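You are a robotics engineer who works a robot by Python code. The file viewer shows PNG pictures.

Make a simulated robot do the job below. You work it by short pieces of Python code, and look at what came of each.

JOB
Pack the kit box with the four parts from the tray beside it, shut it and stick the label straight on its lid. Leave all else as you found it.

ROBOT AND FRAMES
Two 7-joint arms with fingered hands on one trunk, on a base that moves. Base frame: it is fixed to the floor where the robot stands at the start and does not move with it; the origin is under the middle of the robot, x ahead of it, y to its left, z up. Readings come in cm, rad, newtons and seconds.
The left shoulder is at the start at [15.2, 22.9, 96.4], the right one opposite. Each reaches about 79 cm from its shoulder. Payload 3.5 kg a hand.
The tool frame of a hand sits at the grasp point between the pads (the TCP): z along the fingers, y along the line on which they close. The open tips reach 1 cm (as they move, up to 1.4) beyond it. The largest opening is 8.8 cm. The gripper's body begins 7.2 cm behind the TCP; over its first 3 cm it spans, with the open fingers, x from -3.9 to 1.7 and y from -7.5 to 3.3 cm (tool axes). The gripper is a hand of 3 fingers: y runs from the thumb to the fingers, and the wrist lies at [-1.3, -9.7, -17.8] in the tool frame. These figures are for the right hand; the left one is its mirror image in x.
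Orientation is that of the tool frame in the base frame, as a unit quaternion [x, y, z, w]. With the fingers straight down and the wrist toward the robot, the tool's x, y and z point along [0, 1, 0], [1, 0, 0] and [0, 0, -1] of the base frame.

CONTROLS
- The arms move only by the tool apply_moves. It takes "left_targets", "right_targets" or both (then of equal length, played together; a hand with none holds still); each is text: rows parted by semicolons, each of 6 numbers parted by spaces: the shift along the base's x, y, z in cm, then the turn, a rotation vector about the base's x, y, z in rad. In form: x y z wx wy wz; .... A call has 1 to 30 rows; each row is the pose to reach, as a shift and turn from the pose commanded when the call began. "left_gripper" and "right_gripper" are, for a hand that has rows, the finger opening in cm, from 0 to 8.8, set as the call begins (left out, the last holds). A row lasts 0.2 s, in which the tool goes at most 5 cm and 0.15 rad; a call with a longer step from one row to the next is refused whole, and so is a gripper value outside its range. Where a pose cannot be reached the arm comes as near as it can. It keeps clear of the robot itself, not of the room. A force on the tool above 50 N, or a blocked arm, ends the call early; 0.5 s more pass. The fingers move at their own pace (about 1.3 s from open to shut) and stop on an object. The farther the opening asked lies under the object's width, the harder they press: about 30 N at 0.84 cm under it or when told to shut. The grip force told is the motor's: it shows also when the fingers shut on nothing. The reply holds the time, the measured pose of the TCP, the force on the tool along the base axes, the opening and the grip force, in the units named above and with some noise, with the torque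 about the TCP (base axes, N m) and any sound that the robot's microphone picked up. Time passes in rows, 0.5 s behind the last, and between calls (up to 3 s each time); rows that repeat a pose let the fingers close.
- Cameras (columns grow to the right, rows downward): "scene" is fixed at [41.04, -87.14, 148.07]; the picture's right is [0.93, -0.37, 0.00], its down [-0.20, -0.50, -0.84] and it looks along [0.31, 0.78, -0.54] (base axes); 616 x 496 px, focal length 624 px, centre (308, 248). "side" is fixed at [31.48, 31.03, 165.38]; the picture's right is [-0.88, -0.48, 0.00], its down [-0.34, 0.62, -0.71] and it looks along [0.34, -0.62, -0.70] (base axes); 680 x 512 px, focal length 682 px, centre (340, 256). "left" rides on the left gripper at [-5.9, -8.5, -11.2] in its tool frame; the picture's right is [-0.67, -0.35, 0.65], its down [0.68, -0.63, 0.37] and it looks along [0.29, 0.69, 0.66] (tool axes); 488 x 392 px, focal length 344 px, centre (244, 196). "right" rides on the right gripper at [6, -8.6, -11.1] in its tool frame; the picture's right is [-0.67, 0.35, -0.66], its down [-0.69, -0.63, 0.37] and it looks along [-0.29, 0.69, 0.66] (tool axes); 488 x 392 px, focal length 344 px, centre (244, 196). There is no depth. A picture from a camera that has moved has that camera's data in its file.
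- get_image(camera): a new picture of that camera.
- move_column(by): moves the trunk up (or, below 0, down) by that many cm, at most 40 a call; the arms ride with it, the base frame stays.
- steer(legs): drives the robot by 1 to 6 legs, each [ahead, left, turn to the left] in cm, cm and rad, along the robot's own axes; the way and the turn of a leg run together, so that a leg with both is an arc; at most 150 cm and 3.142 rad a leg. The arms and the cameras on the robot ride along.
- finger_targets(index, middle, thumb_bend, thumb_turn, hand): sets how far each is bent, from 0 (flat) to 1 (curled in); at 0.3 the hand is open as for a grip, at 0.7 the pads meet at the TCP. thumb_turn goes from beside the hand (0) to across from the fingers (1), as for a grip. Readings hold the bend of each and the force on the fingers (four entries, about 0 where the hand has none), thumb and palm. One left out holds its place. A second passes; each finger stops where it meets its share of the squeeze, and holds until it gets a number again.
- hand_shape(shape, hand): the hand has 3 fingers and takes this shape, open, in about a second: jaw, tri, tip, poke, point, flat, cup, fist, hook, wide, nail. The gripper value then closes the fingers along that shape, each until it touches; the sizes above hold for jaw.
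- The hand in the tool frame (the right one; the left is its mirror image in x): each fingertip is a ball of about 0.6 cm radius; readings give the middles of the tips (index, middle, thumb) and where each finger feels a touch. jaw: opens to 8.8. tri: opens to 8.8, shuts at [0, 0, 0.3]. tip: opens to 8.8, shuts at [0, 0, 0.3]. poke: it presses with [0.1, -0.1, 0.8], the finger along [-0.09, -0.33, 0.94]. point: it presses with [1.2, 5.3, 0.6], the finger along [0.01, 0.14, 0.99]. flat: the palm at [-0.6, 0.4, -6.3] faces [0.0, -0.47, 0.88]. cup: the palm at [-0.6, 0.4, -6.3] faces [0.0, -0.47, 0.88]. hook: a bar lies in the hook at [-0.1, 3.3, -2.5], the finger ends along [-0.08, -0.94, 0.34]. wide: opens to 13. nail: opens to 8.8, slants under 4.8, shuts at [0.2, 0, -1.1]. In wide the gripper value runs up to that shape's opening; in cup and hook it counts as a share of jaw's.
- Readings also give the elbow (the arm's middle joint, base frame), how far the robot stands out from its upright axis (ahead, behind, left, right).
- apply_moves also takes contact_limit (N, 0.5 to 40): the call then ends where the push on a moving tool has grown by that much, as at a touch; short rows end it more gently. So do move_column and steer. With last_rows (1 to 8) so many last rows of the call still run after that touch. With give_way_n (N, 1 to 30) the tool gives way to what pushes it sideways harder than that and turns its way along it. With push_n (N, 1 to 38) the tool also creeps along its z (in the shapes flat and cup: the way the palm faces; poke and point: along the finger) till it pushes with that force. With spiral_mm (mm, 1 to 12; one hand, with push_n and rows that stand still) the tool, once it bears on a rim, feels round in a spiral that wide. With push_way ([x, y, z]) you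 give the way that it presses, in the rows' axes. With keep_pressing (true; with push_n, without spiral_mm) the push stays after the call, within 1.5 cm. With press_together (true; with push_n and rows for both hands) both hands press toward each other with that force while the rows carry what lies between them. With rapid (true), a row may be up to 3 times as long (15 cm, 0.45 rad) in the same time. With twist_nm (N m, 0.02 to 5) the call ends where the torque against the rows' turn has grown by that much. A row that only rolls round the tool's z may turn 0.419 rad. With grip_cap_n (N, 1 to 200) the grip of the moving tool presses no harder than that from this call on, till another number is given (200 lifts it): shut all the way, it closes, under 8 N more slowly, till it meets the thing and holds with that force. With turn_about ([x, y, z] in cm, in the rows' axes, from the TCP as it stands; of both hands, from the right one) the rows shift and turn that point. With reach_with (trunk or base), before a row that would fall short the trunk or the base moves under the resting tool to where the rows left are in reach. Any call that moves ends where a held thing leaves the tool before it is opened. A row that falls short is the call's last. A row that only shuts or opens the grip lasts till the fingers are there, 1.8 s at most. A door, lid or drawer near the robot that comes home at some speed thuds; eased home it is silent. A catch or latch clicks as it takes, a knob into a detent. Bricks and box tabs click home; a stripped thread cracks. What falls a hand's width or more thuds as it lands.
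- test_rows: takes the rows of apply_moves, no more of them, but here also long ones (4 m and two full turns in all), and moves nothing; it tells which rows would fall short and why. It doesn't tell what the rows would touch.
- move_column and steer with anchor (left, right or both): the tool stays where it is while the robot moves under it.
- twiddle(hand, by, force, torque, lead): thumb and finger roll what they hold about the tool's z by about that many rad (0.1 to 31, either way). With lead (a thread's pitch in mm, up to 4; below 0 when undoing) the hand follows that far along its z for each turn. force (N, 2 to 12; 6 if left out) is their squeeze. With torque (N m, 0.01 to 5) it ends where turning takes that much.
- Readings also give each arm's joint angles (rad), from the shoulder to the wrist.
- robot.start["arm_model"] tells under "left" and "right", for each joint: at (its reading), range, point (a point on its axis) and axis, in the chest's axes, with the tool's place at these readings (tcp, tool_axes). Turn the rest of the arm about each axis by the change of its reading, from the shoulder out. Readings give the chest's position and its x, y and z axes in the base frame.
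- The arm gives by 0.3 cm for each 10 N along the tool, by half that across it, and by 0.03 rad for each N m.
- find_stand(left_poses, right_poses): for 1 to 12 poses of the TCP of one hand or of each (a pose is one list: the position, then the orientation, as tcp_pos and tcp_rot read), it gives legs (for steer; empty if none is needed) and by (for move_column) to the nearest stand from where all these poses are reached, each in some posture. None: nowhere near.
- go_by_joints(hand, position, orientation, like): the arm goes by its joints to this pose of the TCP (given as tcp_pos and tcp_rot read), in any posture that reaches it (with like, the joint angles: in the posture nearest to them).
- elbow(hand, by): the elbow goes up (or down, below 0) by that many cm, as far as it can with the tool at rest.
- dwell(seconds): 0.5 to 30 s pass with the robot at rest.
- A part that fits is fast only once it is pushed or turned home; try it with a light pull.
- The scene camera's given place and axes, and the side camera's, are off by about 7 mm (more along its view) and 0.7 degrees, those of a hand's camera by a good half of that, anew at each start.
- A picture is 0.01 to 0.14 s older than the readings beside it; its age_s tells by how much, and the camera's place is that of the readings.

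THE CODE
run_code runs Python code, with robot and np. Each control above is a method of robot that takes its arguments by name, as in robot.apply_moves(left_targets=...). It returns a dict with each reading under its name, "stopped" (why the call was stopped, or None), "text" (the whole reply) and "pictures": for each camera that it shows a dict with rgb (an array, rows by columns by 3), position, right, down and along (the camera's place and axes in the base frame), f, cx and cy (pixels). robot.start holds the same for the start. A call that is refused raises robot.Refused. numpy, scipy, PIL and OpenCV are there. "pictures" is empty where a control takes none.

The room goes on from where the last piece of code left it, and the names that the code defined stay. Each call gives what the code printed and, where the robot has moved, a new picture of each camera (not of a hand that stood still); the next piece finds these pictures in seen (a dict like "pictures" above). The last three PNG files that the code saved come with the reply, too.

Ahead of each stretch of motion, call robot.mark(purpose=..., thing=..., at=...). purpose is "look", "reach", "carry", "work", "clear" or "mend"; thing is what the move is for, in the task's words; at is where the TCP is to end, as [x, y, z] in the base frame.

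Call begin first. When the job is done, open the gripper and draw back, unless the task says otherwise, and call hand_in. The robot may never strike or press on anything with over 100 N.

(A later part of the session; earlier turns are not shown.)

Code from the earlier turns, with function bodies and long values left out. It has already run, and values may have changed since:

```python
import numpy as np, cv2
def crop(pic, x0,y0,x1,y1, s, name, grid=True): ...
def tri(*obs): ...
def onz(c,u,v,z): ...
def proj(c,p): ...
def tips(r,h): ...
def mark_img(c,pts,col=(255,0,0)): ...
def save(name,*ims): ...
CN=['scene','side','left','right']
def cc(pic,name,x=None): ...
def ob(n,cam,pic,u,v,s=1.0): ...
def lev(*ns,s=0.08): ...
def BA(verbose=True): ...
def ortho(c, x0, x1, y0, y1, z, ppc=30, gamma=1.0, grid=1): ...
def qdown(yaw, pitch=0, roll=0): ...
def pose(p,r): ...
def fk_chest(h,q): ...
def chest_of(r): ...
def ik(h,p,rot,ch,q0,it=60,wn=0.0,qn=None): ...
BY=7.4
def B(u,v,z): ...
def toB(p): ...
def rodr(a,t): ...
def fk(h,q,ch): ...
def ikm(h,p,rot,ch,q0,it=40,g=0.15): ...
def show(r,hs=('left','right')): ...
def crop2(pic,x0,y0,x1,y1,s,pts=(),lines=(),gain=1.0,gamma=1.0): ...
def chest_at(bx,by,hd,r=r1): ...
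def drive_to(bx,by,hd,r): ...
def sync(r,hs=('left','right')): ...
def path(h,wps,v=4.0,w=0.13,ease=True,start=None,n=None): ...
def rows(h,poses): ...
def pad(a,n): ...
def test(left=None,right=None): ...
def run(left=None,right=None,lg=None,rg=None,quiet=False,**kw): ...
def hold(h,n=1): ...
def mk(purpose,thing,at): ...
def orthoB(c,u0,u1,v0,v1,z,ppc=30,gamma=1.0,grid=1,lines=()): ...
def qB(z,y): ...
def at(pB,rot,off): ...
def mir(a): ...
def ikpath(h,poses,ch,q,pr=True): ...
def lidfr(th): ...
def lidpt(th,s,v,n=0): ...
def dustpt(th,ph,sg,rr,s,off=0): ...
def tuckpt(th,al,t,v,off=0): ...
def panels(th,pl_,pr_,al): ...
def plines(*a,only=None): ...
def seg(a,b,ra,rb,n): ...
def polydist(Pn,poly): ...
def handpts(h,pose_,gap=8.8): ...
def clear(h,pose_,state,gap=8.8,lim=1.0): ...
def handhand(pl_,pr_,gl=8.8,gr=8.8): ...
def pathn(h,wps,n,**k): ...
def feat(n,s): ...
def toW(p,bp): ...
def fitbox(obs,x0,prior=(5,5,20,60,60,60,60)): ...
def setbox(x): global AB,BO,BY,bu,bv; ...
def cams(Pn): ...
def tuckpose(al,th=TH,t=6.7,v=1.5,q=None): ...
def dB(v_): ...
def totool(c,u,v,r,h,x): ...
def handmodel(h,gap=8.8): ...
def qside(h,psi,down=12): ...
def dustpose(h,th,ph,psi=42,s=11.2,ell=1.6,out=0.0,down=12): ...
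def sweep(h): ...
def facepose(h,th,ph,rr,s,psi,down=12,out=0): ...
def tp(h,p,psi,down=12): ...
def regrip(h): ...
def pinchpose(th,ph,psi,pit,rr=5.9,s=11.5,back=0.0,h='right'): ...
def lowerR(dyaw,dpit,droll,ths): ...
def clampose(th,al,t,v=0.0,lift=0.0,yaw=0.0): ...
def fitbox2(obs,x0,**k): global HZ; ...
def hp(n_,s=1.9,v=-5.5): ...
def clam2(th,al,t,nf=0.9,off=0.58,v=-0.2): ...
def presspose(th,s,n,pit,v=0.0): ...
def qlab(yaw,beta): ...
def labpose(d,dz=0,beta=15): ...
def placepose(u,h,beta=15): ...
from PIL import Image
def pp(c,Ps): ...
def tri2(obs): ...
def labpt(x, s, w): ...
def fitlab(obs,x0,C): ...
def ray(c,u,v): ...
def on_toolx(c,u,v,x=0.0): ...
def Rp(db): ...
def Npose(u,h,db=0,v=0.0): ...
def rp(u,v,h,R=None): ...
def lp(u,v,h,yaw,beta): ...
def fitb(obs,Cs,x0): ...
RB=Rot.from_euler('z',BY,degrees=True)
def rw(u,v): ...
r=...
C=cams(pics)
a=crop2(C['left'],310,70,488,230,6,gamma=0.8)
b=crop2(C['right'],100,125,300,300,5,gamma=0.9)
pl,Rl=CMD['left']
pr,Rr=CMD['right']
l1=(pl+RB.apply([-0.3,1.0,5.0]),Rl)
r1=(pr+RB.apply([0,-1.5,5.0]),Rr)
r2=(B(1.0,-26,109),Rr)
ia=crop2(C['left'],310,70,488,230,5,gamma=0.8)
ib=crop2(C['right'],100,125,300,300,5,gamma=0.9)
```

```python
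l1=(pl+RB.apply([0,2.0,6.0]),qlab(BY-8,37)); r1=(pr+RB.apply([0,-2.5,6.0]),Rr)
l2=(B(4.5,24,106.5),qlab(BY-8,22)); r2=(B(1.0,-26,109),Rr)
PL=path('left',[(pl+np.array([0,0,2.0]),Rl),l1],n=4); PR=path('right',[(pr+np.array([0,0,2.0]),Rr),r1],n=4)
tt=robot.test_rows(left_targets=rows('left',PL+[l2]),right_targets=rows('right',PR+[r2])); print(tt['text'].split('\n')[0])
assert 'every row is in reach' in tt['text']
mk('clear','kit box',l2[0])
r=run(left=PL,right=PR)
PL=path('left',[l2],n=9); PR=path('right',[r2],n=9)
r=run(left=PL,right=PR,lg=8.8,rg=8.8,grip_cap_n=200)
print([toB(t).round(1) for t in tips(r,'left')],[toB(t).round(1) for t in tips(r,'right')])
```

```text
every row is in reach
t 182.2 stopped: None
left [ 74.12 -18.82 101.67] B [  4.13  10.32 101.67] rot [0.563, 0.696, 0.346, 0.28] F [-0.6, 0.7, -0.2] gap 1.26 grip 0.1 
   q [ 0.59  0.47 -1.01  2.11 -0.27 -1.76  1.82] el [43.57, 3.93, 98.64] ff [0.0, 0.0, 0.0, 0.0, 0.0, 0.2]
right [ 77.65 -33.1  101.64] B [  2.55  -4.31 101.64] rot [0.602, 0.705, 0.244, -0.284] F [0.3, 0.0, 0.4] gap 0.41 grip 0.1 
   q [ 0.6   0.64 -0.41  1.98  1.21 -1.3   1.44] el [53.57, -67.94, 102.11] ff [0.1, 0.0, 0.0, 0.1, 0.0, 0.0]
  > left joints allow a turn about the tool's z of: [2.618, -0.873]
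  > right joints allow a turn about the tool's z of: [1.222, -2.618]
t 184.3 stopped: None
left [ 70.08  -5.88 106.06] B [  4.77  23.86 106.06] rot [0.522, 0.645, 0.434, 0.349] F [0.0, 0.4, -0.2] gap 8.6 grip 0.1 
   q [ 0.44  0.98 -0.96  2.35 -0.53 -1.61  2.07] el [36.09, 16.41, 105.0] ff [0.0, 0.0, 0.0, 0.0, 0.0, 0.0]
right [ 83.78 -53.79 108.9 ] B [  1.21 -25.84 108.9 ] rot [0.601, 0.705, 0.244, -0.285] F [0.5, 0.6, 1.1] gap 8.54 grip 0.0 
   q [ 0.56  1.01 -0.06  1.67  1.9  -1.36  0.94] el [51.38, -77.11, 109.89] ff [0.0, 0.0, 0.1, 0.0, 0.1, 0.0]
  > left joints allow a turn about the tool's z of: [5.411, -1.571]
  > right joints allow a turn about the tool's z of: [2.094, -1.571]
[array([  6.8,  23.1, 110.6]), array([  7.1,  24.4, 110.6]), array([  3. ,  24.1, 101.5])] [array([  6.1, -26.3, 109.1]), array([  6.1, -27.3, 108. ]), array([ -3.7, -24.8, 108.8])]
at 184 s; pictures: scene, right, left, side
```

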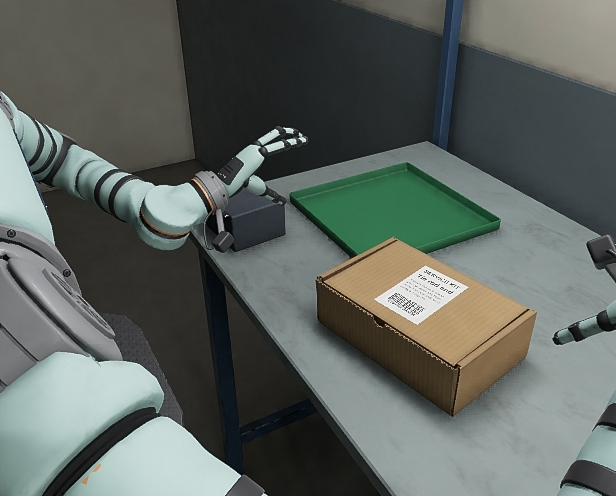

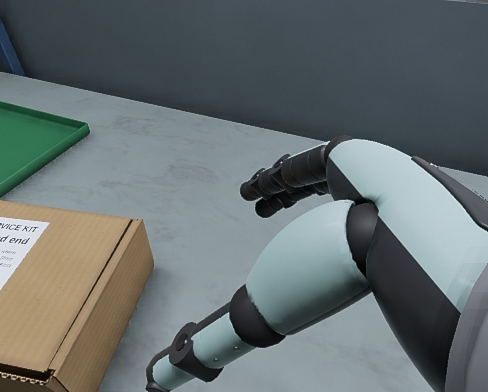

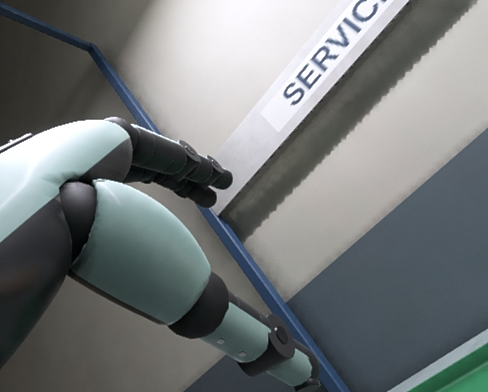

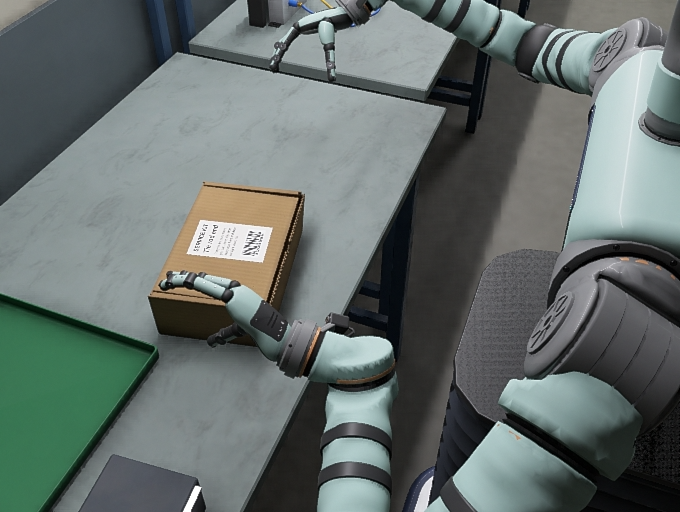

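```python
import cv2
pics={k:robot.get_image(camera=k)['pictures'][k] for k in CN}
C=cams(pics)
def warp(c,z,ppc=30,u0=-2,u1=18.5,v0=-15,v1=15):
    us=np.arange(u1,u0,-1/ppc); vs=np.arange(v1,v0,-1/ppc)
    U,V=np.meshgrid(us,vs,indexing='ij')
    Pw=np.array(B(0,0,z))[None,None]+U[...,None]*RB.apply([1,0,0])+V[...,None]*RB.apply([0,1,0])
    q=Pw-np.array(c['position']); zc=q@c['along']
    mx=(c['cx']+c['f']*(q@c['right'])/zc-0.5).astype(np.float32); my=(c['cy']+c['f']*(q@c['down'])/zc-0.5).astype(np.float32)
    return cv2.remap(np.ascontiguousarray(c['rgb']),mx,my,cv2.INTER_CUBIC),us,vs
ims=[]
for k in ('scene','side'):
    im,us,vs=warp(C[k],94.6); ims.append(im)
    g=im[...,2].astype(float)
    m=((g>165)&(im[...,0]>165)).astype(np.uint8)
    m[(us<1)|(us>15.3),:]=0; m[:,np.abs(vs)>6]=0
    cs_,_=cv2.findContours(m,cv2.RETR_EXTERNAL,cv2.CHAIN_APPROX_NONE); c_=max(cs_,key=cv2.contourArea)[:,0]
    uv=np.c_[us[c_[:,1]],vs[c_[:,0]]]
    res={}
    for n,sel,ax in (('left',(uv[:,1]>3)&(uv[:,0]>3.5)&(uv[:,0]<13),0),('right',(uv[:,1]<-3)&(uv[:,0]>3.5)&(uv[:,0]<13),0),('far',(uv[:,0]>13)&(abs(uv[:,1])<3),1),('near',(uv[:,0]<3.3)&(abs(uv[:,1])<3),1)):
        s_,i_=np.polyfit(uv[sel,ax],uv[sel,1-ax],1); res[n]=(round(float(np.degrees(np.arctan(s_)))*(1 if ax==0 else -1),2),round(float(uv[sel,1-ax].mean()),2))
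    print(k,res)
Image.fromarray(np.hstack(ims)).save('top.png')
ia=crop2(C['scene'],305,225,555,420,5,gamma=0.8); save('box_end.png',ia)
Image.fromarray(np.vstack([np.hstack([robot.start['pictures']['scene']['rgb'],pics['scene']['rgb']]),cv2.resize(np.hstack([robot.start['pictures']['side']['rgb'],pics['side']['rgb']]),(1232,464))])).save('cmp.png')
```

```text
scene {'left': (3.07, 3.91), 'right': (2.7, -3.74), 'far': (1.91, 14.02), 'near': (1.6, 2.14)}
side {'left': (-0.28, 3.83), 'right': (-0.51, -3.88), 'far': (1.32, 13.87), 'near': (1.55, 2.29)}
at 184 s; pictures: top.png, box_end.png, cmp.png
```

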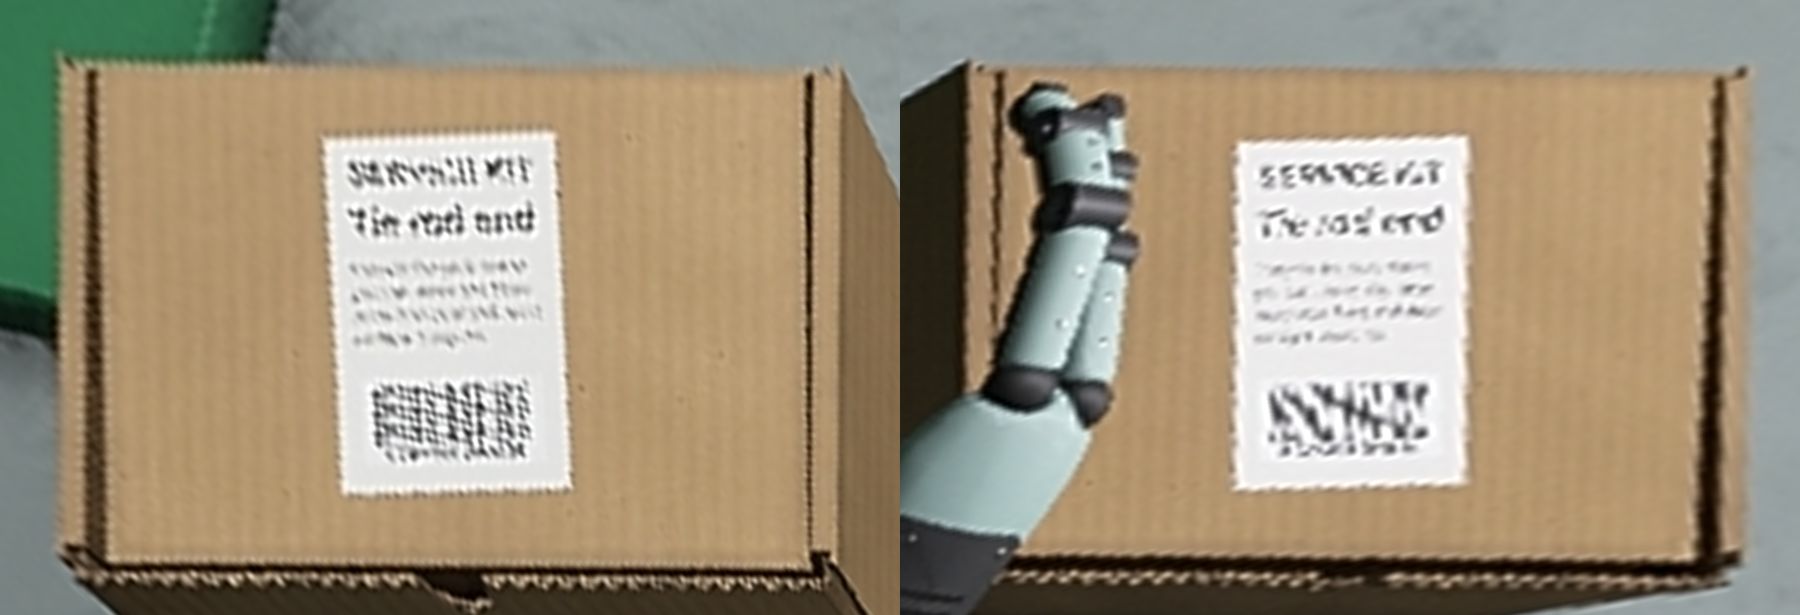

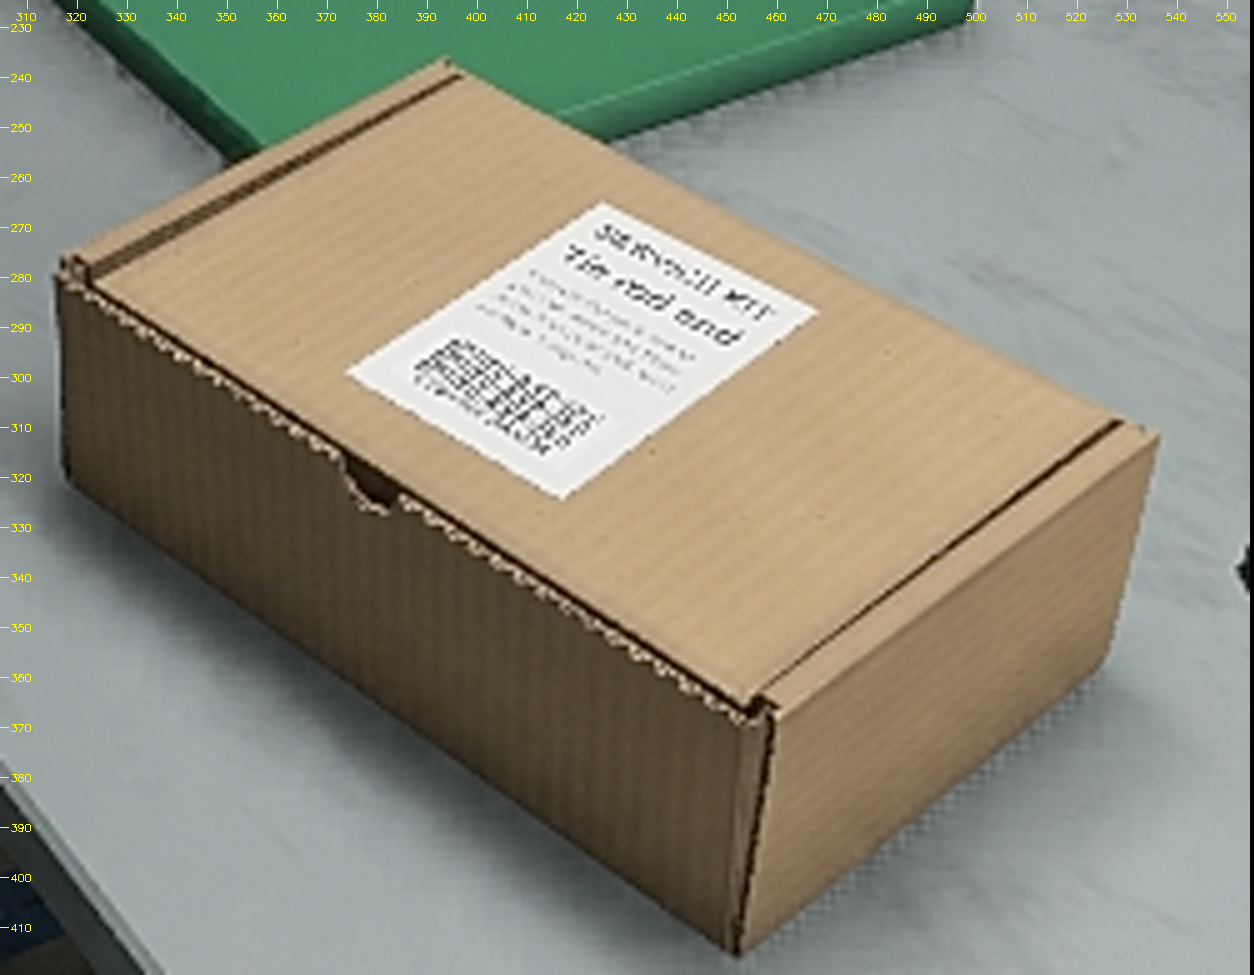

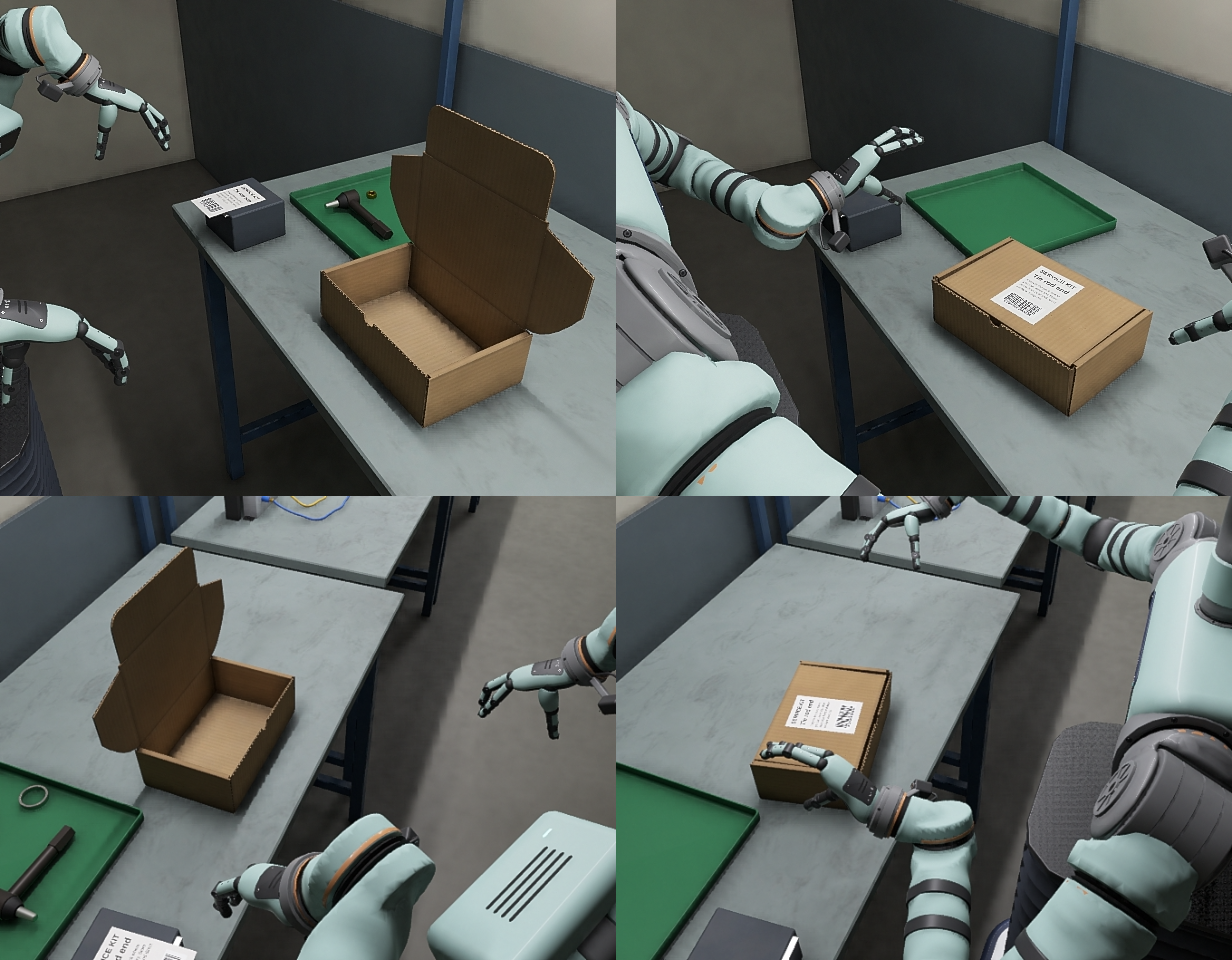

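Request:
hand_in()

```text
Handed in.
```

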